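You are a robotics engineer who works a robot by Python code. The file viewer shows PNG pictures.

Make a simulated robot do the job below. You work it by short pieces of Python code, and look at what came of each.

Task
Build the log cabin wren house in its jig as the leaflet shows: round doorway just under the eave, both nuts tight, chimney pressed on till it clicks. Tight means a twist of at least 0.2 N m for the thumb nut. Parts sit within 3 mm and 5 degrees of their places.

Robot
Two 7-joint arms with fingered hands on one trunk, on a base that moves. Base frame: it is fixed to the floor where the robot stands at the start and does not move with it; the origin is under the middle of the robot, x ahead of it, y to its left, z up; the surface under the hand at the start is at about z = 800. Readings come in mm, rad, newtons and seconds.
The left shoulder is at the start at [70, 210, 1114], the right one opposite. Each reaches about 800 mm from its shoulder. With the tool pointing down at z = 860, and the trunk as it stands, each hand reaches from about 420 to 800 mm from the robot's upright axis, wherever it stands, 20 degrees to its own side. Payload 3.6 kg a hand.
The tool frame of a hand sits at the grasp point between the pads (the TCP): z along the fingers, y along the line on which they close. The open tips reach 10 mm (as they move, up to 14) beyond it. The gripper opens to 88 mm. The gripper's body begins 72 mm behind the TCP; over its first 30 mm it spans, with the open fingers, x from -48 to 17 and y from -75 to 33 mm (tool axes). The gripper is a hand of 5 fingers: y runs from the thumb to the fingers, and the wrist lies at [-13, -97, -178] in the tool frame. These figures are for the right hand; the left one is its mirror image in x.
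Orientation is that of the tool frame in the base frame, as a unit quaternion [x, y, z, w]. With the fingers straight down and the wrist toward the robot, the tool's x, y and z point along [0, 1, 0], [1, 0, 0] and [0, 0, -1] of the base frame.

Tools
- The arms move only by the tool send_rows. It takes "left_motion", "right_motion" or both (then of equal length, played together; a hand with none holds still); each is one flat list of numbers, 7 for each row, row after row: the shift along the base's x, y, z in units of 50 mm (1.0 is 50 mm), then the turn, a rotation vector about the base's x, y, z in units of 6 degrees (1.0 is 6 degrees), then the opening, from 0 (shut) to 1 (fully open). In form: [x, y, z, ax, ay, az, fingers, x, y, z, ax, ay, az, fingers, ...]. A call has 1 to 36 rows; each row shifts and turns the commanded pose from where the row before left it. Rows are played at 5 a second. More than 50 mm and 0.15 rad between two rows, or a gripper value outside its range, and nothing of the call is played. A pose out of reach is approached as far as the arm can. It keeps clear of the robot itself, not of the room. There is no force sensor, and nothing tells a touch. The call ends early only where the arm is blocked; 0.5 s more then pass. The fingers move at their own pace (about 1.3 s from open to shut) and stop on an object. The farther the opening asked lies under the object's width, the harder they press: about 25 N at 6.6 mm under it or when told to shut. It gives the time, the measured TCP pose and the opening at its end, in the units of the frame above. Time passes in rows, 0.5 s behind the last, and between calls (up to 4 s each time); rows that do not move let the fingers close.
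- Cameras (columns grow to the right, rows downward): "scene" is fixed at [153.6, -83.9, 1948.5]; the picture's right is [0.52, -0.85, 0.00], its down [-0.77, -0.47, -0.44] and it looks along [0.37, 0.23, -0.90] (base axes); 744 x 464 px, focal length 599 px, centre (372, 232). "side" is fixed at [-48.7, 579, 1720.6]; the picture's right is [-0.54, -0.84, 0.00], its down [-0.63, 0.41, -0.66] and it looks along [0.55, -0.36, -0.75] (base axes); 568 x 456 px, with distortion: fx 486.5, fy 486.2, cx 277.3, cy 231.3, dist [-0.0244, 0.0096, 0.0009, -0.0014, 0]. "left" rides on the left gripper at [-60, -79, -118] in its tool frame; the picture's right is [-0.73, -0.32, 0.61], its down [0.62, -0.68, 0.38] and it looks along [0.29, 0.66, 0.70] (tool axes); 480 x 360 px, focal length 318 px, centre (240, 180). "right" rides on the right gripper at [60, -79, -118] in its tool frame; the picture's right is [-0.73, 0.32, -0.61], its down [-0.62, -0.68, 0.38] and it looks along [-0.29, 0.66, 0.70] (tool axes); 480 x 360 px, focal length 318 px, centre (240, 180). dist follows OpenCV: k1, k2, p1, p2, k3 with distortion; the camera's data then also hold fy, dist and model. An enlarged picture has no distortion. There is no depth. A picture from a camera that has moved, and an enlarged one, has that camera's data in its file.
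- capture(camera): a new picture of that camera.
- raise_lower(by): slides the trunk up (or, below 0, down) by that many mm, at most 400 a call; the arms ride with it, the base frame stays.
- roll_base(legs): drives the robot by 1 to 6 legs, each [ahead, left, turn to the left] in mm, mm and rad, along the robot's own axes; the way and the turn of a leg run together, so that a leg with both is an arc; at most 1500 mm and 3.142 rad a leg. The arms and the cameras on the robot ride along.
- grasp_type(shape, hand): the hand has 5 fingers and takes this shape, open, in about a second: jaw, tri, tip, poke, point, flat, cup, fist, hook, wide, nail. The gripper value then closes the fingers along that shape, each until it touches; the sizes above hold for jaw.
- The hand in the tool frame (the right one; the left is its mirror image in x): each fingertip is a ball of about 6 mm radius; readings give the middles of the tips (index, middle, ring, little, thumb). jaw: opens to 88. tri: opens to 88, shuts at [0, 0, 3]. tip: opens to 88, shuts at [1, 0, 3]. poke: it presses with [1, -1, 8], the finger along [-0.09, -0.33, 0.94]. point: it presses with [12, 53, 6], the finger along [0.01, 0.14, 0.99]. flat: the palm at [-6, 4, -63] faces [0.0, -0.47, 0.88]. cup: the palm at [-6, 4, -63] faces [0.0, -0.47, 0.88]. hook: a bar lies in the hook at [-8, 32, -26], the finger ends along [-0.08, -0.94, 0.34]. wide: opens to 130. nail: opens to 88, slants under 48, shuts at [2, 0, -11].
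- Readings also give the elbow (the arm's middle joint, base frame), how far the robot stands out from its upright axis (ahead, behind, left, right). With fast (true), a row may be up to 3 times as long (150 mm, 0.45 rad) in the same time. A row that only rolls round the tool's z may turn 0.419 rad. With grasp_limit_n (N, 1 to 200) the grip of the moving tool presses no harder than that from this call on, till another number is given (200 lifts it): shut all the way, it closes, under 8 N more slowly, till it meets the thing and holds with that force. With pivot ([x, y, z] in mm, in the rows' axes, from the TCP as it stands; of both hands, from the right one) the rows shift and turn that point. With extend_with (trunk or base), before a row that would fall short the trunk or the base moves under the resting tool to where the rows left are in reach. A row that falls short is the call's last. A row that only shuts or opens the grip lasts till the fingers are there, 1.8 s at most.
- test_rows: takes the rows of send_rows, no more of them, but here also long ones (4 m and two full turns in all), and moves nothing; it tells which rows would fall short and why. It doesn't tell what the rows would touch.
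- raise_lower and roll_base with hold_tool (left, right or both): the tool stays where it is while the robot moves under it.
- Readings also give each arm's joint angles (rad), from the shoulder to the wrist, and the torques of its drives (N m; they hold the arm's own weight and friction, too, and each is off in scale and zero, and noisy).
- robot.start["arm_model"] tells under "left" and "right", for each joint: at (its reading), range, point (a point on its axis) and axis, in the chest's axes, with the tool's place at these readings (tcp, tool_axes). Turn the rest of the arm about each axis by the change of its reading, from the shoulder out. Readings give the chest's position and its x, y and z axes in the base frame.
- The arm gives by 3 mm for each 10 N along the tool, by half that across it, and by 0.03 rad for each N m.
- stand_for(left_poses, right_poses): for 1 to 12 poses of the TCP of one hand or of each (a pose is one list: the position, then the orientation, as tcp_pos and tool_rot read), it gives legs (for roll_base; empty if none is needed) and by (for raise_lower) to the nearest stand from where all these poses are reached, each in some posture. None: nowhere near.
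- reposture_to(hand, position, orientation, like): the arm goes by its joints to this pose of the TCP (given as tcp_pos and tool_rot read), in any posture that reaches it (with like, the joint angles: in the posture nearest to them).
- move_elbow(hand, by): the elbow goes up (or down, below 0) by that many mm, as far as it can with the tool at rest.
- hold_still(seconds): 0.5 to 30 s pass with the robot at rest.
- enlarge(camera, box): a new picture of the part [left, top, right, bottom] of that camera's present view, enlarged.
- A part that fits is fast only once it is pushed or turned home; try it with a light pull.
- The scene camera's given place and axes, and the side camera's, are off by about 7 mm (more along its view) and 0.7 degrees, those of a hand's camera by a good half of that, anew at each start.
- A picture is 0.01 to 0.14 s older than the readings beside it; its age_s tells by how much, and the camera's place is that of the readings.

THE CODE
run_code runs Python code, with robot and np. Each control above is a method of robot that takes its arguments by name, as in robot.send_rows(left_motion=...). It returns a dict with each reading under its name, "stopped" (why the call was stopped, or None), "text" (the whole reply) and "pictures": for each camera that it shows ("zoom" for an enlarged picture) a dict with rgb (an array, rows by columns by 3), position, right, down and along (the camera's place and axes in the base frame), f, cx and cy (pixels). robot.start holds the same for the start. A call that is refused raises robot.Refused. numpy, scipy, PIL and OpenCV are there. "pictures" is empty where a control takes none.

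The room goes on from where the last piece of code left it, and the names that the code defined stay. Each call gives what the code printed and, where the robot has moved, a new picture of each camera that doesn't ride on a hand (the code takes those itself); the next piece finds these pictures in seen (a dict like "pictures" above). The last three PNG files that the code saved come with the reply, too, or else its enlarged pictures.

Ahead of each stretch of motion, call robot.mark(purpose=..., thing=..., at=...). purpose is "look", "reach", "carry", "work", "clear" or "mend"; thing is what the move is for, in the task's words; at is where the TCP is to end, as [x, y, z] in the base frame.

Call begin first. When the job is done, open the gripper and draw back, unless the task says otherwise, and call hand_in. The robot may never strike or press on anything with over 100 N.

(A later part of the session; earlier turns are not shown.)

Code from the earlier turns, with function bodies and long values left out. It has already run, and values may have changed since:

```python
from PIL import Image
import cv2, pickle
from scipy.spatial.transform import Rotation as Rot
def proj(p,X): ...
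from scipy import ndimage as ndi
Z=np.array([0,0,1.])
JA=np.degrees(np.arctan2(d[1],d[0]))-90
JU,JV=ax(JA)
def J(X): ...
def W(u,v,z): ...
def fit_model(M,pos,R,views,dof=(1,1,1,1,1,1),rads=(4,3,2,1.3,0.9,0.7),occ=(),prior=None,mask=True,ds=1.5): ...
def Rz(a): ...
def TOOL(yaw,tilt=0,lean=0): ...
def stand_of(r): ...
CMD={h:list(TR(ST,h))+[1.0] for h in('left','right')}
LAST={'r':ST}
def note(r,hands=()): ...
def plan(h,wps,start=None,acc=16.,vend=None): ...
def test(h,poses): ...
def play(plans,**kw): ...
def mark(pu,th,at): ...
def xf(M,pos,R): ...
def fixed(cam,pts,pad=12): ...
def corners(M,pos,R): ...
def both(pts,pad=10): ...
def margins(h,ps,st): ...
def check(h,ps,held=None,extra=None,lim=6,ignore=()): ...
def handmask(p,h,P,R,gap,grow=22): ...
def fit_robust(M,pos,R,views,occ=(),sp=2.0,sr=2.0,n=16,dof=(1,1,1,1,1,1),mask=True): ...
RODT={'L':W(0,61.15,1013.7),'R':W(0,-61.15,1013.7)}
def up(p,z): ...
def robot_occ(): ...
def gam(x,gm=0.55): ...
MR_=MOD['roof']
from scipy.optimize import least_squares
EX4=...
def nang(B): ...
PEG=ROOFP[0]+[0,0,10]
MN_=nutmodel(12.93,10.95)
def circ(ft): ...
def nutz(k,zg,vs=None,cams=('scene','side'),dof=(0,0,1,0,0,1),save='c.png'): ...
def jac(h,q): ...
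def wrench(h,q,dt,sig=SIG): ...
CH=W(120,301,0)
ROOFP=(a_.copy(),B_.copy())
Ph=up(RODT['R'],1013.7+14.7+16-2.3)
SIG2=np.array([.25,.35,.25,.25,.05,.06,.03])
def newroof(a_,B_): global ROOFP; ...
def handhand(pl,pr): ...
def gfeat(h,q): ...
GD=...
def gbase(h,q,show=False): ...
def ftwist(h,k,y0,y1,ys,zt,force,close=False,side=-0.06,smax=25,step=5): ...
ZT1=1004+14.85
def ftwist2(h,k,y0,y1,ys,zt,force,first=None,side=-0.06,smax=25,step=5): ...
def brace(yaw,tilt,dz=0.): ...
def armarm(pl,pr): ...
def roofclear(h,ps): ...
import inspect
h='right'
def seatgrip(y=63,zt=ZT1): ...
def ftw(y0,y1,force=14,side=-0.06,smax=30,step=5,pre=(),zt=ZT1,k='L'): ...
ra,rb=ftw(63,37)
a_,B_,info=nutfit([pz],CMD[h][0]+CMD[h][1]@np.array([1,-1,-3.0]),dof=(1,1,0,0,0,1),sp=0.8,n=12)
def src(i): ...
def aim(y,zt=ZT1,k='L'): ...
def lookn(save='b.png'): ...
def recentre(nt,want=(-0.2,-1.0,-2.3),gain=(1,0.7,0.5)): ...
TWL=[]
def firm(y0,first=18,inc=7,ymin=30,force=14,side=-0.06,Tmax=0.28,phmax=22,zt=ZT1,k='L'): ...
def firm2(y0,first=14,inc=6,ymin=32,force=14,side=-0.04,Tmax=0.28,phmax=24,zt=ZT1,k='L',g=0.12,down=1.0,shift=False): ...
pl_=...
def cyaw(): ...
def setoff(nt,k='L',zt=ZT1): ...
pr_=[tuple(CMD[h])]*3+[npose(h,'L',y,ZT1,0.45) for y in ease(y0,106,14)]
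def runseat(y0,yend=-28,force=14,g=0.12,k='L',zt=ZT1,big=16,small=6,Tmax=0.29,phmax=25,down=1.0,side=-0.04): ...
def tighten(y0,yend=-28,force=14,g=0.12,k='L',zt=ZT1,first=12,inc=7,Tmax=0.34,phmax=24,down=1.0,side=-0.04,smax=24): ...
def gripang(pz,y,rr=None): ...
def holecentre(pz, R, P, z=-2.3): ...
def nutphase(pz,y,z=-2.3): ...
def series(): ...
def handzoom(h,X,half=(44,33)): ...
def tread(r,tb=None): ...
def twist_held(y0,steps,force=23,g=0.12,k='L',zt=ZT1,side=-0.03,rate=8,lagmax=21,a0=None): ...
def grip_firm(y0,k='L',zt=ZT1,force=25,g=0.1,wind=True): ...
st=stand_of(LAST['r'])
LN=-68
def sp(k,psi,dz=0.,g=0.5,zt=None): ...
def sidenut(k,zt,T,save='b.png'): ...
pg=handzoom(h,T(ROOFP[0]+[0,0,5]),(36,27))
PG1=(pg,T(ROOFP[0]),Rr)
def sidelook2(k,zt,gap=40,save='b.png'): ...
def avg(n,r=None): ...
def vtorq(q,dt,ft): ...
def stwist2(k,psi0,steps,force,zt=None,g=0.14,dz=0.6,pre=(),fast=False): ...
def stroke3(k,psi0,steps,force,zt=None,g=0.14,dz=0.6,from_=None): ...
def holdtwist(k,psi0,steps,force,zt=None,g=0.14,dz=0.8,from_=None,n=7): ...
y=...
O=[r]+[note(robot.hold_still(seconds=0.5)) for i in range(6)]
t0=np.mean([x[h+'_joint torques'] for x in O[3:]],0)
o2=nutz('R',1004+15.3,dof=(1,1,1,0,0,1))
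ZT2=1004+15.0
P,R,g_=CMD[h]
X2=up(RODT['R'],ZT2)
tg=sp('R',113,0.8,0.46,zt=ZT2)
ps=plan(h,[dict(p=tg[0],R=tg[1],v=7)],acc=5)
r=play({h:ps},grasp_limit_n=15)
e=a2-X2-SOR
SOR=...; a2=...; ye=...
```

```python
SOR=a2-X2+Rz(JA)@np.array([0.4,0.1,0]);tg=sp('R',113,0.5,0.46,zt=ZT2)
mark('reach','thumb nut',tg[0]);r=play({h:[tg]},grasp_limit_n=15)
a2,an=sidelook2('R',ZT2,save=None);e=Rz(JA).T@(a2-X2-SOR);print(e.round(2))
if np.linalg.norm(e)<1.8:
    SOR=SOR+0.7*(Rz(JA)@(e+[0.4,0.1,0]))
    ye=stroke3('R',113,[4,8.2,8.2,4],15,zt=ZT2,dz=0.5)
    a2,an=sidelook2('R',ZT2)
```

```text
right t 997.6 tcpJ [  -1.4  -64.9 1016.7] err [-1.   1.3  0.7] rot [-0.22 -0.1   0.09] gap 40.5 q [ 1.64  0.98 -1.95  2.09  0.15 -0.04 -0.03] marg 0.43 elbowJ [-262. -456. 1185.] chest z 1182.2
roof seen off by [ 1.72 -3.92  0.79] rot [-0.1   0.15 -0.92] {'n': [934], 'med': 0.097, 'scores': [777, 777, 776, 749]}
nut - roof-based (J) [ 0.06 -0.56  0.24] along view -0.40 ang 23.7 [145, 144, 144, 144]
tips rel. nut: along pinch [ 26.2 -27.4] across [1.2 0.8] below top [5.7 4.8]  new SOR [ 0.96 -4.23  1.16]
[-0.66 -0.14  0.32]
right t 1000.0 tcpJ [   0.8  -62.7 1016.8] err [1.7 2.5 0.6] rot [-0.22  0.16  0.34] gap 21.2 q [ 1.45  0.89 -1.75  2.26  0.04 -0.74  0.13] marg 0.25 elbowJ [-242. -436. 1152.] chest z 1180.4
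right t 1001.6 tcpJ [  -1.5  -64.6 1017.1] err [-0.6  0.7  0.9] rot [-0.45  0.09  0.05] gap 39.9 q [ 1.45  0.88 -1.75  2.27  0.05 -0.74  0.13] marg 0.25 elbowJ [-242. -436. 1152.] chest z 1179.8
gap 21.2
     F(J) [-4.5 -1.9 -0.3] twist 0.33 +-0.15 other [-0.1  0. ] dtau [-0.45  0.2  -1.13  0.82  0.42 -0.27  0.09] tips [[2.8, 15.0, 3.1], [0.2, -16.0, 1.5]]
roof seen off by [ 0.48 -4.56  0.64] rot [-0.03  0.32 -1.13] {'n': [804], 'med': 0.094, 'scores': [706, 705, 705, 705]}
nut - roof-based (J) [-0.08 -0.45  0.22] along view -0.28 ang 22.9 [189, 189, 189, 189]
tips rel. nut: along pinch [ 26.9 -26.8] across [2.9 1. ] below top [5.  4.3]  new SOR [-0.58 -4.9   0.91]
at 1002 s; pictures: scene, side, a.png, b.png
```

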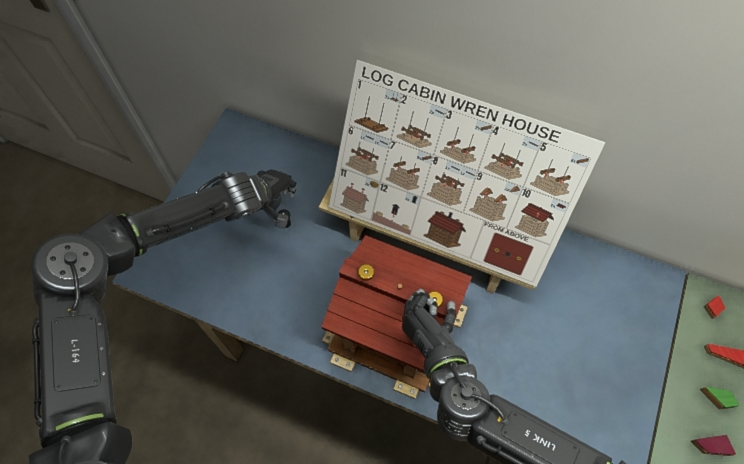

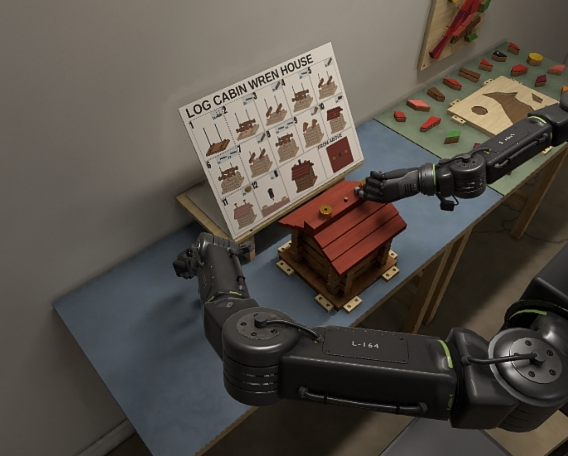

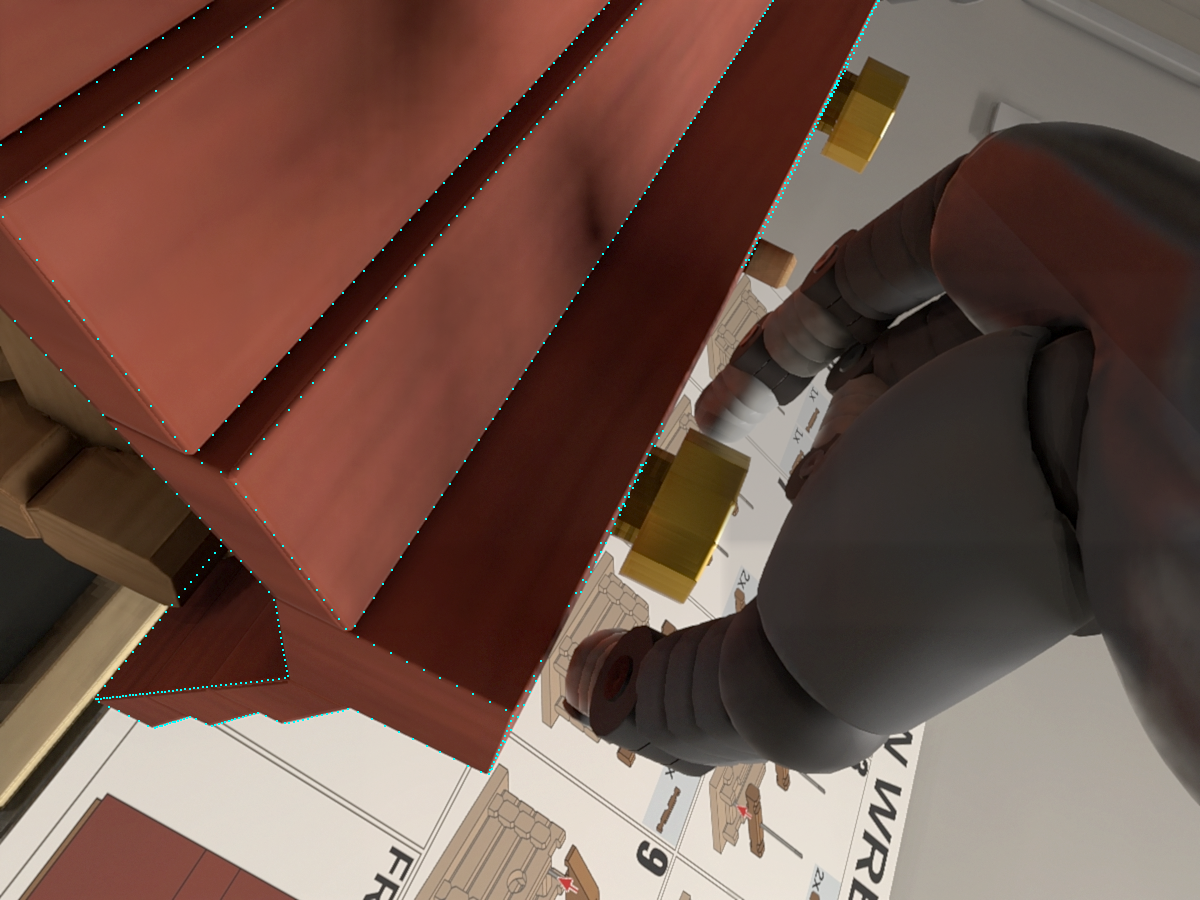

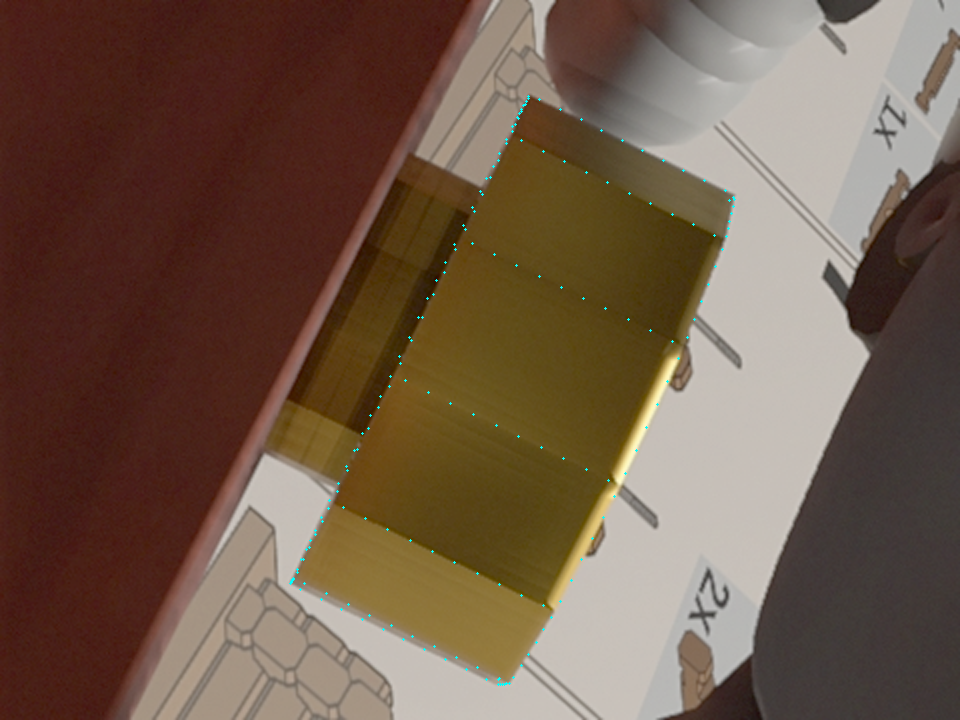

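```python
hl='left';print(CMD[hl],LAST['r']['left_tcp_pos'],J(np.array(LAST['r']['left_tcp_pos'])))
_h=h;h='left';pc=handzoom('left',up(CH,820)-Rz(JA)@np.array([5,-1,0]),(64,48));h=_h
Image.fromarray(gam(pc['rgb'])).resize((960,720),Image.BICUBIC).save('b.png')
vs=[fixed(c,np.array([up(CH,820)]),34) for c in('scene','side')]
Image.fromarray(np.hstack([cv2.copyMakeBorder(gam(q['rgb']),0,464-q['rgb'].shape[0],0,0,0) for q in vs])).save('c.png');print([q['rgb'].shape for q in vs])
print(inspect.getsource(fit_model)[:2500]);print(type(MN_),MN_.keys());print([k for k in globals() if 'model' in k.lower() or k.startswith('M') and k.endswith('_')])
```

```text
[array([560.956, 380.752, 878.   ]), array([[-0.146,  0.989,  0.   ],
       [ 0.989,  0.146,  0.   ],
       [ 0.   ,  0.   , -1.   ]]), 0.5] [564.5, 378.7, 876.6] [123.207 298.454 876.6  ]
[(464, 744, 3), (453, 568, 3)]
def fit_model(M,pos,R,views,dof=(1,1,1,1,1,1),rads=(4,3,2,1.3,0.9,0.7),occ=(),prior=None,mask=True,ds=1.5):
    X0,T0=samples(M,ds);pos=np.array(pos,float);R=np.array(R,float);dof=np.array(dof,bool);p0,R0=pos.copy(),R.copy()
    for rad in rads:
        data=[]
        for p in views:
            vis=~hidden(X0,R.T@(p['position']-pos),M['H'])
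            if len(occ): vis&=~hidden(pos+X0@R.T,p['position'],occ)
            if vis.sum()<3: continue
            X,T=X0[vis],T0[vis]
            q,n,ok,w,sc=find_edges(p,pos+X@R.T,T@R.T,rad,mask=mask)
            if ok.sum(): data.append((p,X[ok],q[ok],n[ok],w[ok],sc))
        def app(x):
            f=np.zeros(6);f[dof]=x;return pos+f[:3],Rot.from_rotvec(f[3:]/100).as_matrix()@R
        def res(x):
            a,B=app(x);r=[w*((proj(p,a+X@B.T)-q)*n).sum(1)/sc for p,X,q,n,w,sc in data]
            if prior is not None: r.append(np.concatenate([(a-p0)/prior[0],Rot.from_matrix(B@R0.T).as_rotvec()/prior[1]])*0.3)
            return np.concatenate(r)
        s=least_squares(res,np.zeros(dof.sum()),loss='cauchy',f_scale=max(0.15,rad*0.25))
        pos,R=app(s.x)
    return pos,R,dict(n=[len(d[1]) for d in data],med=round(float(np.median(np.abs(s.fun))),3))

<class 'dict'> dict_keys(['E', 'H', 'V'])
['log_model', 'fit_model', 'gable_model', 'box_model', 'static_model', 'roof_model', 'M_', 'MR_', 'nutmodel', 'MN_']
at 1002 s; pictures: b.png, c.png
```

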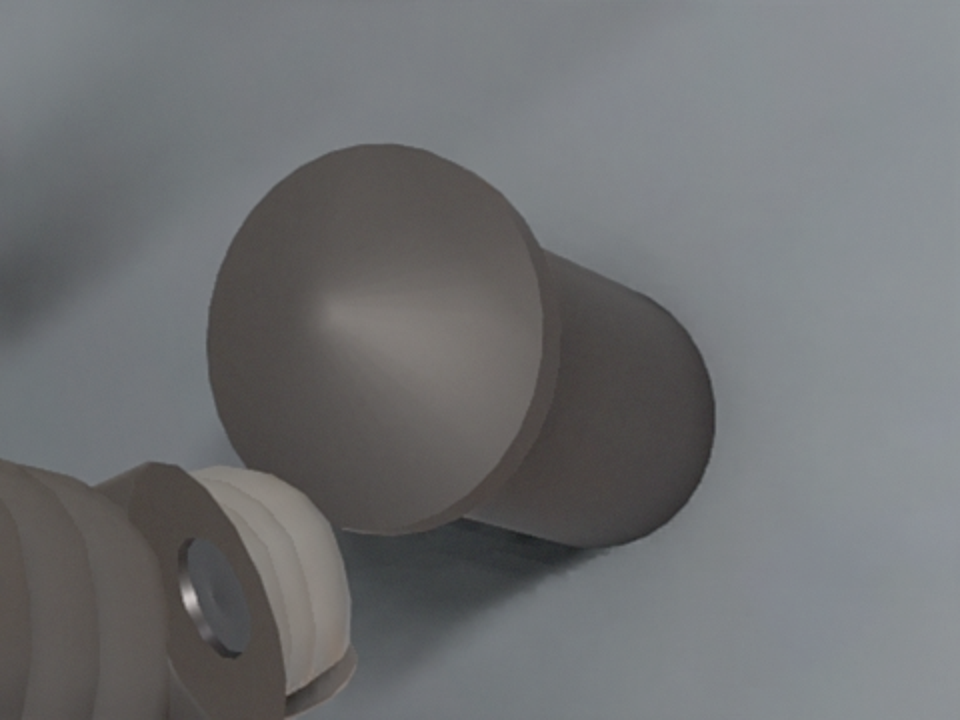

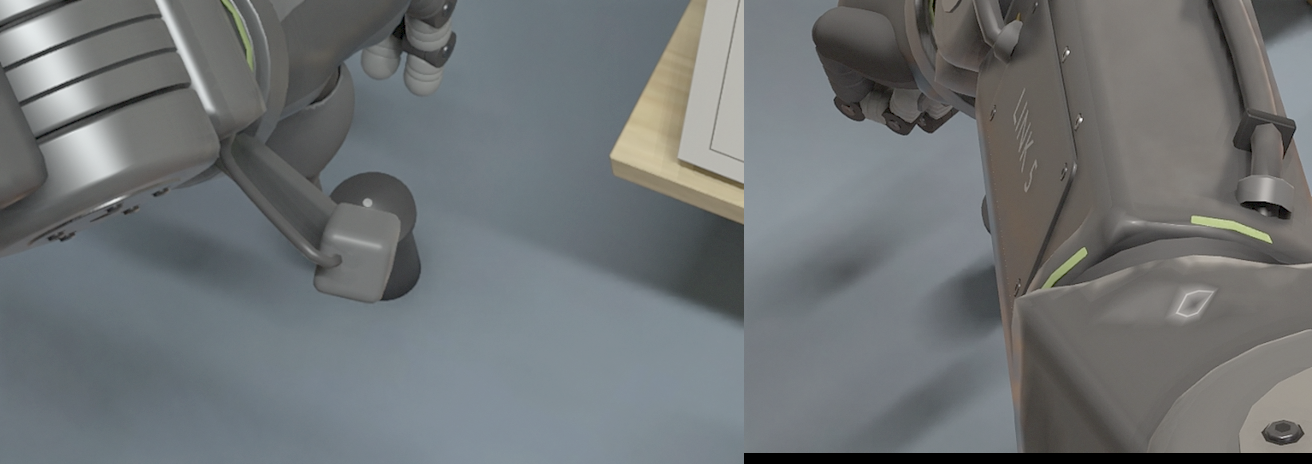

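```python
from scipy.spatial import ConvexHull
TH=np.linspace(0,2*np.pi,96,endpoint=False)
def chparts(a,ax,dm):
    rb,rc,z1,z2,z3=dm;e1=np.cross(ax,[0,1,0]);e1/=np.linalg.norm(e1);e2=np.cross(ax,e1);C=np.cos(TH)[:,None]*e1+np.sin(TH)[:,None]*e2
    return [np.vstack([a+rb*C,a+z1*ax+rb*C]),np.vstack([a+z1*ax+rc*C,a+z2*ax+rc*C,a+z3*ax]),np.vstack([a+z2*ax+rc*C,a+z3*ax])]
def outline(p,parts,step=7):
    Hs=[];o=[]
    for X in parts: uv=proj(p,X);Hs.append((uv,ConvexHull(uv)))
    for i,(uv,H) in enumerate(Hs):
        V=uv[H.vertices];V=np.vstack([V,V[:1]]);s=np.r_[0,np.cumsum(np.linalg.norm(np.diff(V,axis=0),axis=1))]
        for t in np.arange(0,s[-1],step):
            j=np.searchsorted(s,t,'right')-1;d=(V[j+1]-V[j])/(s[j+1]-s[j]);q=V[j]+d*(t-s[j]);n=np.array([d[1],-d[0]])
            ins=lambda k:(Hs[k][1].equations@np.r_[q,1]).max()
            if i==0 and ins(1)<3: continue
            if i==2 and ins(1)>-5: continue
            o.append((i,q,n))
    return o
def edges1(p,o,rad,ex=None,thr=1.2):
    if 'lg' not in p: p['lg']=np.log(cv2.GaussianBlur(p['rgb'].astype(np.float32),(0,0),1.0)+6)*100
    ts=np.arange(-rad,rad+0.01,0.5);out=[]
    for i,q,n in o:
        pts=q+ts[:,None]*n
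        if (pts<2).any() or (pts[:,0]>p['rgb'].shape[1]-3).any() or (pts[:,1]>p['rgb'].shape[0]-3).any(): continue
        if ex is not None and ex[int(q[1]),int(q[0])]: continue
        v=np.stack([ndi.map_coordinates(p['lg'][...,c],[pts[:,1]-.5,pts[:,0]-.5],order=1) for c in range(3)],1);g=np.linalg.norm(np.gradient(v,0.5,axis=0),axis=1);j=g.argmax()
        if g[j]<thr or j in(0,len(ts)-1): continue
        dj=0.5*(g[j-1]-g[j+1])/(g[j-1]-2*g[j]+g[j+1]);out.append((i,q+(ts[j]+0.5*dj)*n,n,min(1,g[j]/6)))
    return out
def chfit(views,a,ax,dm,free,rads=(4,2,1,0.6),prior=None,partsf=chparts):
    x0=np.r_[a,ax[0]/ax[2]*30,ax[1]/ax[2]*30,dm];free=np.array(free,bool);x=x0.copy()
    def un(x): ax=np.array([x[3]/30,x[4]/30,1]);return x[:3],ax/np.linalg.norm(ax),x[5:]
    for rad in rads:
        D=[]
        for p in views:
            sc=p['f']/np.linalg.norm(x[:3]-p['position']);E=edges1(p,outline(p,partsf(*un(x)),max(3,0.7*sc)),max(2.5,rad*sc),p.get('ex'));D.append((p,sc,E))
        def res(z):
            y=x.copy();y[free]=z;parts=partsf(*un(y));r=[]
            for p,sc,E in D:
                uv=[proj(p,X) for X in parts];r+=[w*(q@n-(uv[i]@n).max())/sc for i,q,n,w in E]
            if prior is not None: r+=list(((y-x0)/np.array(prior))[free]*0.3)
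            return np.array(r)
        s=least_squares(res,x[free],loss='cauchy',f_scale=max(0.1,rad*0.2));x[free]=s.x
    return (*un(x),dict(n=[len(d[2]) for d in D],med=round(float(np.median(np.abs(s.fun))),3)))
def chview(p,a,ax,dm,size=(960,720),partsf=chparts):
    k=size[0]/p['rgb'].shape[1];im=cv2.resize(gam(p['rgb']),(size[0],int(p['rgb'].shape[0]*k)),interpolation=cv2.INTER_CUBIC)
    for i,q,n in outline(p,partsf(a,ax,dm),4): cv2.circle(im,(int(q[0]*k),int(q[1]*k)),1,(255,0,0) if p.get('ex') is not None and p['ex'][min(max(int(q[1]),0),p['ex'].shape[0]-1),min(max(int(q[0]),0),p['ex'].shape[1]-1)] else (0,255,255),-1)
    return im
pc['ex']=handmask(pc,'left',*CMD['left'][:2],42)
g0=W(116.5,303.5,798.8)
a,ax,DM,info=chfit([pc],g0,Z,[10.5,14,36,38,44.5],[1,1,0,0,0,1,1,1,1,0],rads=(5,3,1.5,0.7,0.5));print(J(a).round(2),DM.round(2),info)
Image.fromarray(chview(pc,a,ax,DM)).save('b.png')
```

```text
[114.85 302.94 798.8 ] [10.94 13.89 38.39 38.39 44.5 ] {'n': [177], 'med': 0.031}
at 1002 s; pictures: b.png
```

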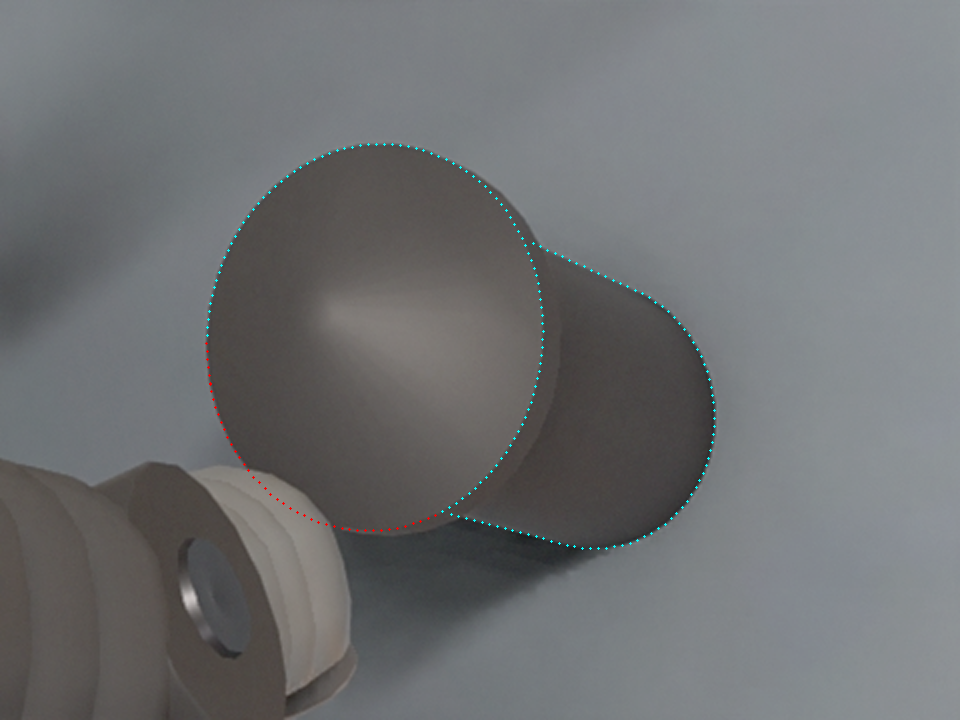

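```python
a,ax,DM,info=chfit([pc],a,Z,[11,14,35.3,38.3,45],[1,1,0,0,0,1,1,1,1,0],rads=(0.6,0.4));print(J(a).round(2),DM.round(2),info)
from scipy.optimize import minimize_scalar
z3=minimize_scalar(lambda z:np.linalg.norm(proj(pc,a+z*Z)[0]*960/pc['rgb'].shape[1]-[324,314])).x;print('apex',z3)
a,ax,DM,info=chfit([pc],a,Z,[11,14,35.4,38.4,z3],[1,1,1,0,0,0,0,1,1,0],rads=(0.6,0.4));print(J(a).round(2),DM.round(2),info)
h='left';R=TOOL(0);CG=np.array([0.1,0.5,0])
Pg=a+19.5*Z+3*Z-R@CG
ps=plan(h,[dict(p=up(Pg,858),R=R,v=14,b=8),dict(p=Pg,v=14)],acc=8);print(check(h,ps,extra=EX4,ignore=('chim',)),J(Pg))
mark('reach','chimney',Pg);r=play({h:ps},grasp_limit_n=14);print(r['left_fingertips'])
def chlook(a,ax=Z,gap=42,free=(1,1,1,0,0),rads=(3,1.5,0.8,0.5),save='b.png',prior=None):
    p=handzoom(h,a+22*ax,(80,60));p['ex']=handmask(p,h,*CMD[h][:2],gap)
    a,ax,_,info=chfit([p],a,ax,DM,list(free)+[0]*5,rads=rads,prior=prior);P,R=CMD[h][:2]
    print('chimney foot in tool',(R.T@(a-P)).round(2),'lean(J)',np.degrees(Rz(JA).T@ax)[:2].round(2),info)
    if save: Image.fromarray(chview(p,a,ax,DM)).save(save)
    return a,ax,p
a,ax,pc2=chlook(a)
```

```text
[114.82 302.93 798.8 ] [10.92 13.88 35.55 38.46 45.  ] {'n': [229], 'med': 0.034}
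apex 44.87891478750141
[115.43 303.45 797.04] [11.   14.   35.94 38.85 44.88] {'n': [227], 'med': 0.029}
6 rows; every row is in reach ; near {'chim': (0, 'fing')} margin 0.63
True [114.927 303.346 819.536]
left t 1003.2 tcpJ [118.2 301.3 819.5] err [ 3.2 -2.  -0. ] rot [ 0.27  0.39 -0.1 ] gap 42.4 q [ 1.45  0.77 -2.02  1.24  1.1  -0.53  0.88] marg 0.55 elbowJ [-220.  397. 1145.] chest z 1183.4
[[-7.1, 28.1, 2.7], [7.5, 28.7, 4.8], [20.4, -6.6, -45.9], [30.6, -6.9, -52.0], [-0.6, -28.3, 2.6]]
chimney foot in tool [ 0.57  1.16 23.65] lean(J) [0. 0.] {'n': [141], 'med': 0.031}
at 1003 s; pictures: scene, side, b.png
```

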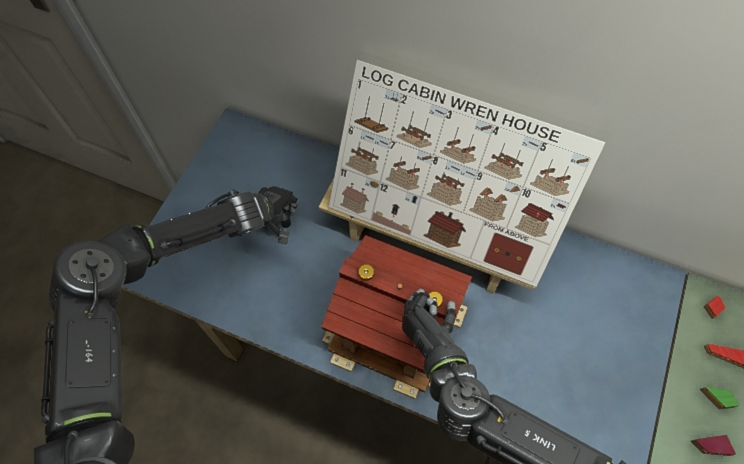

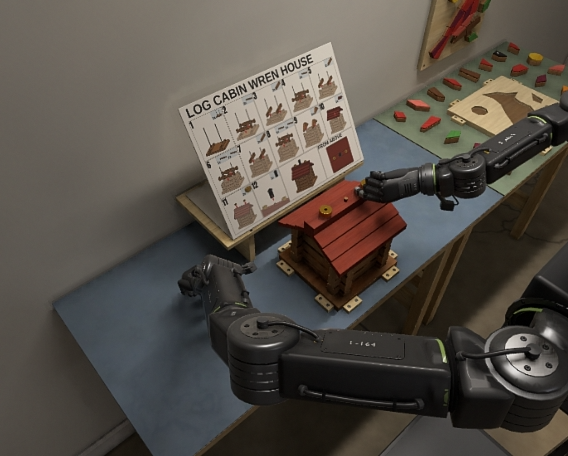

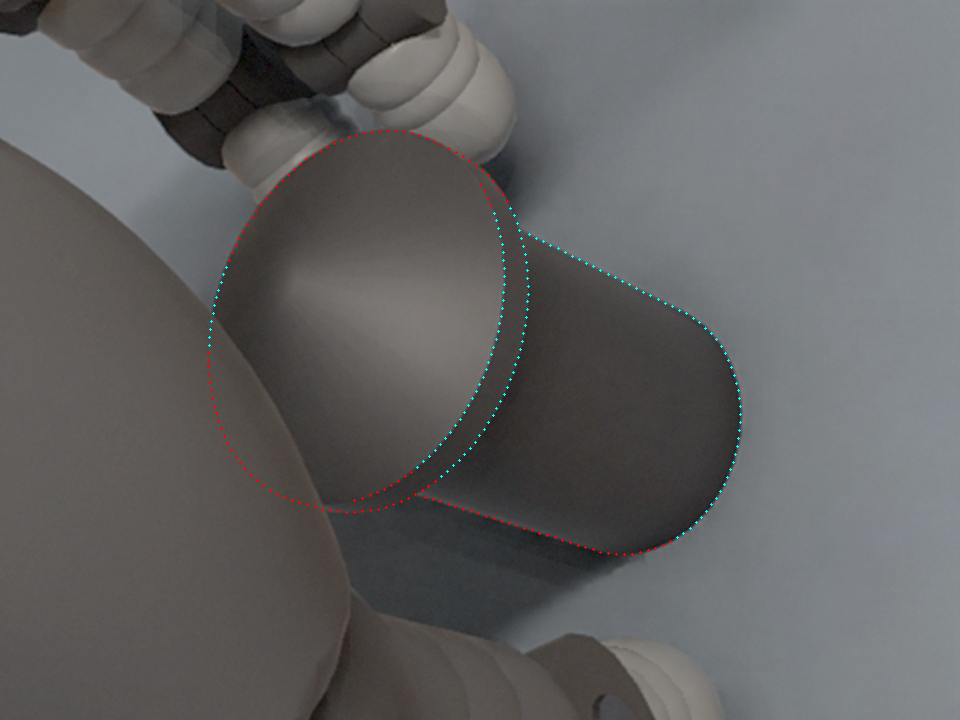

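```python
P,R,_=CMD[h];P=P+R@np.array([0.3,0.4,0.3]);tf=np.array(note(robot.hold_still(seconds=0.5))['left_joint torques'])
def fz(r,t0):
    w,sd,res=wrench(h,r[h+'_joint angles'],np.array(r[h+'_joint torques'])-t0,SIG2);ft=np.array(r[h+'_fingertips']);c=circ(ft)
    print('   F(tool)',w[:3].round(1),'tcp z',r[h+'_tcp_pos'][2],'tips',ft[[0,1,4]].tolist(),'R %.1f'%np.linalg.norm(ft[0,:2]-c),'gap',r[h+'_finger_gap']);return w
mark('reach','chimney',P);r=play({h:[(P,R,0.5),(P,R,0.08)]},grasp_limit_n=14);fz(r,tf)
a,ax,p0=chlook(a,gap=18,save=None)
ft=np.array(r['left_fingertips'])
if np.linalg.norm(ft[0,:2]-circ(ft))>13.5:
    mark('work','chimney',P-[0,0,7.5]);r=play({h:[(P-[0,0,d],R,0.08) for d in (2,5,7.5)]},grasp_limit_n=14);fz(r,tf)
    pq=[handzoom(h,a+22*ax,(80,60))]
    for i in range(2): r=note(robot.hold_still(seconds=0.5));fz(r,tf);pq.append(handzoom(h,a+22*ax,(80,60)))
    Pp,Rp=CMD[h][:2];a_prev=Pp+R@(R.T@(a-P))
    # unload by the arm's own give only
    dz=float(np.clip(r['left_tcp_pos'][2]-Pp[2],0,7.5));mark('carry','chimney',P);r=play({h:[(Pp+[0,0,dz],R,0.08)]},grasp_limit_n=14);fz(r,tf)
    for p in pq:
        p['ex']=handmask(p,h,Pp,Rp,18);a_,ax_,_,info=chfit([p],a_prev,Z,DM,[1,1,1,0,0]+[0]*5,rads=(4,2,1,0.5));print('foot in tool',(R.T@(a_-Pp)).round(2),info);a_prev=a_
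    a,ax,p0=chlook(CMD[h][0]+R@(R.T@(a_-Pp)),gap=18)
```

```text
left t 1005.3 tcpJ [119.9 300.8 819.5] err [ 4.6 -2.9  0.3] rot [ 0.27  0.39 -0.1 ] gap 16.2 q [ 1.45  0.76 -2.02  1.23  1.1  -0.52  0.88] marg 0.55 elbowJ [-217.  398. 1142.] chest z 1183.4
   F(tool) [-0.2  0.4  0.5] tcp z 819.5 tips [[-8.1, 15.6, 3.9], [8.3, 12.3, 1.7], [-0.1, -13.1, 2.2]] R 15.0 gap 16.2
chimney foot in tool [ 0.99  2.12 23.07] lean(J) [0. 0.] {'n': [41], 'med': 0.043}
left t 1006.3 tcpJ [119.4 300.7 816.1] err [ 4.1 -2.9  4.4] rot [ 0.32 -0.02 -0.1 ] gap 16.7 q [ 1.44  0.76 -2.01  1.21  1.1  -0.52  0.87] marg 0.55 elbowJ [-219.  398. 1139.] chest z 1184.5
   F(tool) [-0.8  2.5 13.1] tcp z 816.1 tips [[-7.0, 14.4, 2.9], [8.2, 11.7, 2.5], [0.9, -13.3, 1.9]] R 14.5 gap 16.7
   F(tool) [-0.7  1.7 12. ] tcp z 816.0 tips [[-7.0, 14.4, 2.9], [8.2, 11.7, 2.5], [0.9, -13.3, 1.9]] R 14.5 gap 16.4
   F(tool) [-0.7  2.1 12.3] tcp z 816.0 tips [[-7.0, 14.4, 2.9], [8.2, 11.7, 2.5], [0.9, -13.3, 1.9]] R 14.5 gap 16.4
left t 1007.9 tcpJ [119.6 300.7 816.6] err [ 4.3 -2.9  0.6] rot [ 0.27  0.39 -0.02] gap 16.4 q [ 1.44  0.76 -2.01  1.22  1.11 -0.52  0.87] marg 0.55 elbowJ [-219.  400. 1140.] chest z 1183.5
   F(tool) [-0.4  0.4  3.5] tcp z 816.6 tips [[-7.0, 14.4, 2.9], [8.2, 11.7, 2.5], [0.9, -13.3, 1.9]] R 14.5 gap 16.4
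foot in tool [ 0.14  1.31 19.76] {'n': [33], 'med': 0.017}
foot in tool [ 0.43  1.63 20.25] {'n': [32], 'med': 0.018}
foot in tool [ 0.25  1.32 19.71] {'n': [33], 'med': 0.021}
chimney foot in tool [ 0.14  1.59 20.57] lean(J) [0. 0.] {'n': [38], 'med': 0.017}
at 1008 s; pictures: scene, side, b.png
```

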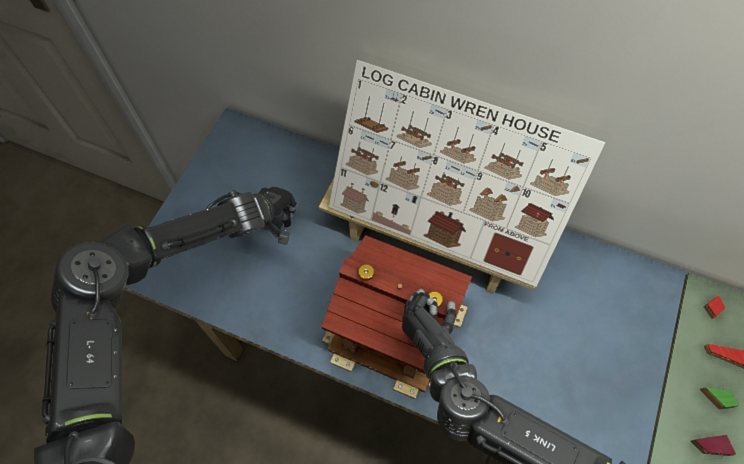

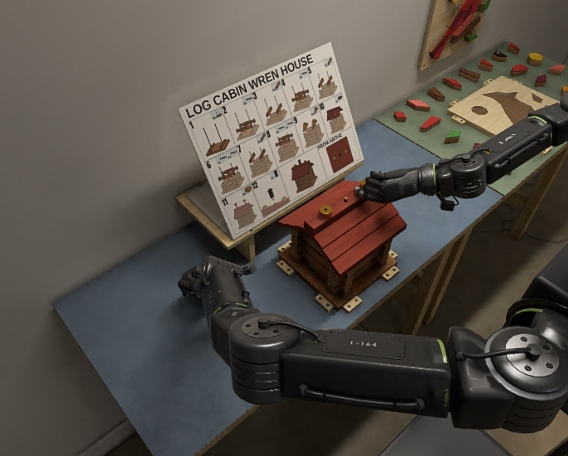

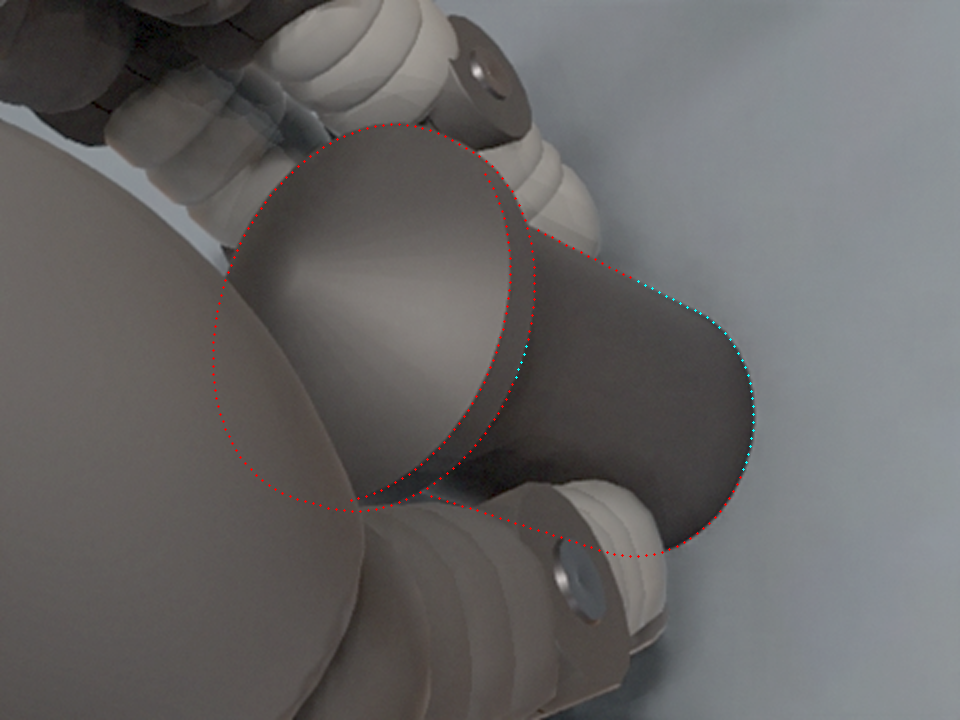

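```python
hr='right'
def pair(r,r2): return np.array(r[hr+'_joint angles']),np.array(r[hr+'_joint torques'])-np.array(r2[hr+'_joint torques'])
CAL=[]
q=[2.04,0.24,-2.1,1.69,1.48,-0.64,0.88];CAL.append(('A1s',np.array(q),np.array([2.72,-7.05,3.41,5.91,1.5,0.44,-0.04])-gbase(hr,q),(7,-1.5,5.5)))
q=[2.03,0.24,-2.11,1.7,1.46,-0.64,0.9];CAL.append(('A1',np.array(q),np.array([10.17,1.97,6.33,-5.52,-0.61,-0.2,-0.16])-gbase(hr,q),(0.5,0,4)))
CAL.append(('A2',*pair(ra,rb),(9,-5,3)))
CAL.append(('A3',*pair(TWL[0][2][-1],TWL[0][3]),(3.3,0.7,2)))
CAL.append(('A4',*pair(TWL[1][2][-1],TWL[1][3]),(3.6,3.0,3)))
q=[1.87,0.32,-1.95,1.57,1.85,-0.65,0.03];CAL.append(('st',np.array(q),np.array([8.79,-2.27,8.41,0.75,0.72,0.19,-0.03])-np.array([9.93,0.47,8.93,-3.14,0.02,0.57,-0.12]),(1,1,3)))
def Mc(c):
    c=np.array(c)/1000;S=np.array([[0,-c[2],c[1]],[c[2],0,-c[0]],[-c[1],c[0],0]]);return np.block([[np.eye(3),np.zeros((3,3))],[S,np.eye(3)]])
SN=np.array([.22,.25,.22,.22,.03,.03,.02])
def solve(q,dt,c,s,mp=(0.08,0.08,0.05)):
    A=np.vstack([(s[:,None]*jac(hr,q)@Mc(c))/SN[:,None],np.c_[np.zeros((3,3)),np.diag(1/np.array(mp))]]);b=np.r_[dt/SN,0,0,0];x=np.linalg.lstsq(A,b,rcond=None)[0];return x,b-A@x
JC=[jac(hr,c[1]) for c in CAL];GF=[gfeat(hr,q_) for q_,_ in GD[hr]];GT=np.array([t_ for _,t_ in GD[hr]],float);sg=np.array([.35,.5,.35,.35,.05,.06,.025]);print(len(GF))
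def gres(s):
    A=np.vstack([np.c_[s[:,None]*F[:,:16],F[:,16:]]/sg[:,None] for F in GF]);b=(GT/sg).ravel();pr=np.diag(1/np.r_[[8]*8,[0.5,0.5,0.5,3],[1.5,1.5,1.5,5],[1,1,1,1,.2,.2,.1]])
    A=np.vstack([A,pr]);b=np.r_[b,np.zeros(23)];return b-A@np.linalg.lstsq(A,b,rcond=None)[0]
f=lambda s:np.concatenate([solve(q,dt,c,s)[1] for _,q,dt,c in CAL]+[(s-1)/0.1])
so=least_squares(f,np.ones(7),loss='soft_l1');S_=so.x;print('scales',S_.round(3),'cost',so.cost,0.5*(f(np.ones(7))**2).sum())
for n,q,dt,c in CAL: x,rr=solve(q,dt,c,S_);x2,_=solve(q,dt,c,S_,(0.08,0.08,9));print(n,x.round(2),'free Tz %.2f'%x2[5],'res',(rr[:7]*SN).round(2))
print('gravity cost',0.5*(gres(np.ones(7))**2).sum(),0.5*(gres(S_)**2).sum())
so2=least_squares(lambda s:np.r_[f(s),gres(s)],S_,loss='soft_l1');print('with gravity',so2.x.round(3))
```

```text
23
scales [0.642 1.04  1.14  1.173 0.849 1.286 0.906] cost 28.346748255701144 442.41972722307696
A1s [12.09 -2.99 20.49  0.   -0.05 -0.02] free Tz -0.03 res [ 0.12 -0.16 -0.03 -0.01 -0.   -0.   -0.  ]
A1 [-3.57  1.89  0.65  0.02  0.02  0.03] free Tz 0.06 res [ 0.36 -0.3  -0.21 -0.07  0.   -0.    0.01]
A2 [ 10.34 -17.44   8.76   0.05   0.04   0.06] free Tz 0.10 res [-0.02 -0.2   0.08 -0.15  0.01 -0.01  0.01]
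A3 [18.78  0.28 18.66 -0.08 -0.   -0.06] free Tz -0.12 res [-0.2   0.53 -0.04  0.21 -0.    0.01 -0.01]
A4 [13.64  4.4   3.8   0.06 -0.39 -0.16] free Tz -0.33 res [ 0.24 -0.67  0.22 -0.02 -0.02 -0.01 -0.03]
st [ 6.48 -0.53  2.81 -0.03 -0.08 -0.02] free Tz -0.05 res [ 0.3   0.08 -0.2   0.33 -0.01  0.01 -0.  ]
gravity cost 57.621579675906816 42.74180209011123
with gravity [0.644 1.048 1.166 1.174 0.849 1.284 0.904]
at 1008 s; pictures: none, as the robot has not moved
```

```python
RT=TOOL(100,0,LN);vz=RT.T@(-Z);e1=np.cross(vz,[0,1,0]);e1/=np.linalg.norm(e1);BT_=np.c_[e1,[0,1,0],vz]
def solve2(q,dt,c,s,B=np.eye(3),mp=(0.08,0.08,9)):
    M=Mc(c)@np.block([[np.eye(3),np.zeros((3,3))],[np.zeros((3,3)),B]])
    A=np.vstack([(s[:,None]*jac(hr,q)@M)/SN[:,None],np.c_[np.zeros((3,3)),np.diag(1/np.array(mp))]]);b=np.r_[dt/SN,0,0,0];x=np.linalg.lstsq(A,b,rcond=None)[0];return x,b-A@x
TP=[('tip12 static',[1.54,0.58,-1.84,2.04,0.04,-0.49,0.17],[0.17,0.89,0.21,0.03,-0.04,-0.12,-0.02]),
('tip23 static',[1.54,0.58,-1.84,2.04,0.04,-0.49,0.17],[2.11,0.78,3.06,-2.9,-0.54,-0.72,-0.12]),
('tip15 a',[1.48,0.38,-1.79,2.07,0.05,-1.13,0.3],[-0.63,0.21,-1.16,0.57,0.29,-0.64,0.06]),
('tip18',[1.53,0.49,-1.82,2.09,0.05,-0.84,0.25],[1.53,2.48,2.72,-3.07,-0.74,-1.58,-0.1]),
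('tip15 b',[1.51,0.44,-1.79,2.09,0.06,-1.01,0.27],[0.31,0.76,0.22,0.19,-0.15,-0.79,0.01]),
('hold first',[1.52,0.52,-1.81,2.08,0.05,-0.75,0.21],[-0.15,0.3,-0.43,0.72,0.27,-0.31,0.08]),
('hold steady',[1.52,0.52,-1.81,2.08,0.05,-0.75,0.21],[-0.31,0.57,-0.72,0.94,0.286,-0.166,0.076]),
('nut2 tip15',[1.45,0.89,-1.75,2.26,0.04,-0.74,0.13],[-0.45,0.2,-1.13,0.82,0.42,-0.27,0.09])]
TR_=[]
for i,(y0_,y1_,rs,r2,caps) in enumerate(TWL):
    if i<2: continue
    for j,r_ in enumerate(rs):
        q=r_[hr+'_joint angles'];last=j==len(rs)-1;dt=np.array(r_[hr+'_joint torques'])-(np.array(r2[hr+'_joint torques']) if last else gbase(hr,q));TR_.append(('run%d.%d%s'%(i,j,' paired' if last else ''),np.array(q),dt,np.r_[circ(r_[hr+'_fingertips']),3]))
q=[2.07,0.6,-2.18,1.88,1.54,-0.57,0.56];TR_.append(('nut2 first firm',np.array(q),np.array([10.91,1.16,6.57,-6.82,-0.93,-0.7,-0.13])-gbase(hr,q),(0,0,3)))
f2=lambda s:np.concatenate([solve(q,dt,c,s)[1] for n,q,dt,c in CAL if n!='A4']+[solve2(np.array(q),np.array(dt),(0.3,0,2.5),s,BT_,(0.08,0.04,0.05 if n=='tip12 static' else 9))[1] for n,q,dt in TP]+[(s-1)/0.15,gres(s)])
so=least_squares(f2,S_,loss='soft_l1');S_=so.x;Cv=np.linalg.inv(so.jac.T@so.jac);print(S_.round(3),np.sqrt(np.diag(Cv)).round(3),so.cost)
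rng=np.random.default_rng(0);SS=rng.multivariate_normal(S_,Cv,40);SS/=SS.mean(1,keepdims=True);S_=S_/S_.mean()
for n,q,dt in TP:
    x,rr=solve2(np.array(q),np.array(dt),(0.3,0,2.5),S_,BT_,(0.08,0.04,9));print('%-14s'%n,x[:3].round(1),'T %.2f +-%.2f'%(x[5],np.std([solve2(np.array(q),np.array(dt),(0.3,0,2.5),s,BT_,(0.08,0.04,9))[0][5] for s in SS])),'res',(rr[:7]*SN).round(2))
for n,q,dt,c in TR_:
    x,rr=solve2(q,dt,c,S_);print('%-16s'%n,x[:3].round(1),'T %.2f +-%.2f'%(x[5],np.std([solve2(q,dt,c,s)[0][5] for s in SS[:12]])))
```

```text
[0.645 1.037 1.163 1.194 0.855 1.33  0.78 ] [0.065 0.101 0.124 0.12  0.087 0.151 0.129] 63.54391240603991
tip12 static   [-0.5 -2.2 -2. ] T -0.12 +-0.01 res [-0.07  0.06  0.03 -0.03 -0.    0.    0.  ]
tip23 static   [-5.7  0.1  5.5] T -0.13 +-0.06 res [ 0.46  0.09  0.08 -0.19  0.03  0.01  0.  ]
tip15 a        [ 1.3 -2.6 -2.6] T 0.36 +-0.03 res [-0.23 -0.32 -0.42  0.03 -0.03 -0.01 -0.  ]
tip18          [-5.9 -1.8  3.2] T 0.29 +-0.09 res [-0.3   0.07  0.07  0.02 -0.01  0.    0.  ]
tip15 b        [-1.4 -2.7 -2.7] T 0.32 +-0.04 res [-0.16 -0.18 -0.4   0.07 -0.03 -0.01  0.  ]
hold first     [ 1.2 -1.6 -3.3] T 0.33 +-0.02 res [ 0.16 -0.09  0.18 -0.04  0.02 -0.   -0.01]
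hold steady    [ 1.5 -2.5 -3.7] T 0.12 +-0.02 res [ 0.08  0.03  0.09 -0.04  0.01  0.   -0.  ]
nut2 tip15     [ 2.4 -1.3 -3.2] T 0.33 +-0.02 res [ 0.27 -0.18  0.17 -0.01  0.03 -0.   -0.01]
run2.0           [ 0.7  2.3 -1. ] T 0.06 +-0.01
run2.1           [0.4 2.9 3.7] T 0.11 +-0.00
run2.2           [1.7 2.6 2.8] T 0.16 +-0.01
run2.3           [1.1 2.3 2.4] T 0.09 +-0.01
run2.4 paired    [0.2 3.2 3.6] T -0.01 +-0.00
run3.0           [-0.9  2.2  1.9] T 0.11 +-0.00
run3.1           [0.2 2.4 0. ] T 0.11 +-0.01
run3.2           [-1.5  0.4 -0.7] T 0.18 +-0.01
run3.3           [-2.5  2.1 -0.7] T 0.13 +-0.01
run3.4           [-2.8  1.7 -1.7] T 0.11 +-0.01
run3.5           [-2.2  2.6 -0.5] T 0.10 +-0.01
run3.6 paired    [-2.7 -0.6 -0.7] T 0.21 +-0.02
run4.0           [-2.4  0.5  0.3] T 0.13 +-0.01
run4.1           [-2.3  1.4  0. ] T 0.26 +-0.01
run4.2           [-1.5  0.3 -1.9] T 0.21 +-0.01
run4.3           [ 1.7 -0.3 -0.4] T 0.31 +-0.02
run4.4           [ 2.5 -1.7  0.8] T 0.17 +-0.02
run4.5           [3.1 0.1 1.7] T 0.19 +-0.02
run4.6           [-1.7 -0.2  1.7] T 0.15 +-0.01
run4.7 paired    [-3.6 -0.4  2.3] T 0.20 +-0.02
run5.0 paired    [ 3.5 -1.5  0.5] T 0.06 +-0.01
run6.0           [-5.2  0.3 -2.9] T 0.12 +-0.02
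run6.1 paired    [-4.7 -1.5 -0.9] T 0.25 +-0.02
run7.0           [-6.1 -1.  -1.5] T 0.13 +-0.03
run7.1           [-4.3 -3.1 -0.5] T 0.10 +-0.02
run7.2           [ 6.8  2.5 -1.2] T 0.28 +-0.04
run7.3 paired    [ 6.2  0.3 -1.9] T 0.19 +-0.04
nut2 first firm  [-7.4 -0.5 -1.8] T 0.34 +-0.01
at 1008 s; pictures: none, as the robot has not moved
```

```python
vs=both(corners(MR_,*ROOFP),4);ro=robot_occ()
a_,B_,info=fit_robust(MR_,ROOFP[0],ROOFP[1],vs,occ=ro,sp=1.0,n=5);print(J(a_).round(2),np.degrees(Rz(JA).T@Rot.from_matrix(B_@ROOFP[1].T).as_rotvec()).round(2),info);newroof(a_,B_)
print('PEG',J(PEG))
# peg shape and place on the roof from the side picture taken earlier
def pegparts(a,ax,dm):
    rb,rt,z1,z2,_=dm;e1=np.cross(ax,[0,1,0]);e1/=np.linalg.norm(e1);e2=np.cross(ax,e1);C=np.cos(TH)[:,None]*e1+np.sin(TH)[:,None]*e2
    X=np.vstack([a+rb*C,a+z1*ax+rb*C,a+z2*ax+rt*C]);return [X+1e3*ax,X]
def pegoutline(p,a,dm): return [o for o in outline(p,pegparts(a,Z,dm),7) if o[0]==1]
pg,Tc,Rr_=PG1
def pegparts(a,ax,dm):
    rb,rt,z1,z2,_=dm;e1=np.cross(ax,[0,1,0]);e1/=np.linalg.norm(e1);e2=np.cross(ax,e1);C=np.cos(TH)[:,None]*e1+np.sin(TH)[:,None]*e2
    X=np.vstack([a+rb*C,a+z1*ax+rb*C,a+z2*ax+rt*C]);return [a+(X-a-4*ax)*0.2+4*ax,X]
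ap,_,PD,info=chfit([pg],Tc,Z,[4,2.8,7.8,9.2,0],[1,1,0,0,0,1,1,1,1,0],rads=(1.5,0.8,0.4),partsf=pegparts,prior=[1,1,1,1,1,.3,.5,.5,.5,1]);print('peg',(Rz(JA).T@(ap-Tc)).round(2),PD.round(2),info)
Image.fromarray(chview(pg,ap,Z,PD,partsf=pegparts)).save('b.png')
st=stand_of(LAST['r']);P,R,_=CMD['right']
pr_=plan('right',[dict(p=P+[0,0,22]-8*JU,v=18,b=10),dict(p=W(-55,-160,1062),R=TOOL(86,0,-52),g=0.8,b=40),dict(p=W(-75,-270,1070),R=TOOL(75,0,-30),g=1.0)])
print(check('right',pr_,extra=EX4,ignore=('ridge','rodR')),margins('right',pr_,st))
P,R,_=CMD['left'];FT=R.T@(a-P);RP=TOOL(-25);OL=Rz(JA)@np.array([-1.2,2.5,0.])
Ph=ROOFP[0]+OL+[0,0,9.3+15]-RP@FT
pl_=plan('left',[dict(p=P+[0,0,28],v=14,b=14),dict(p=W(85,285,960),R=TOOL(-5),b=50),dict(p=W(25,165,1074),R=TOOL(-16),b=55),dict(p=Ph+[0,0,12],R=RP,b=12,v=36),dict(p=Ph,v=10)])
print(check('left',pl_,extra=EX4,ignore=('chim',)),margins('left',pl_,st));print([J(x[0]+x[1]@FT).round(0).tolist() for x in pl_])
```

```text
Traceback (most recent call last):
  File "code435", line 2, in <module>
    a_,B_,info=fit_robust(MR_,ROOFP[0],ROOFP[1],vs,occ=ro,sp=1.0,n=5);print(J(a_).round(2),np.degrees(Rz(JA).T@Rot.from_matrix(B_@ROOFP[1].T).as_rotvec()).round(2),info);newroof(a_,B_)
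                                                                            ~^^^^
  File "code17", line 2, in J
    def J(X): X=np.asarray(X,float); d=X-JC; return np.stack([d@JU,d@JV,X[...,2]],-1)
                                       ~^~~
ValueError: operands could not be broadcast together with shapes (3,) (6,7,6)
at 1008 s; pictures: 4164_zoom.png, 4165_zoom.png
```

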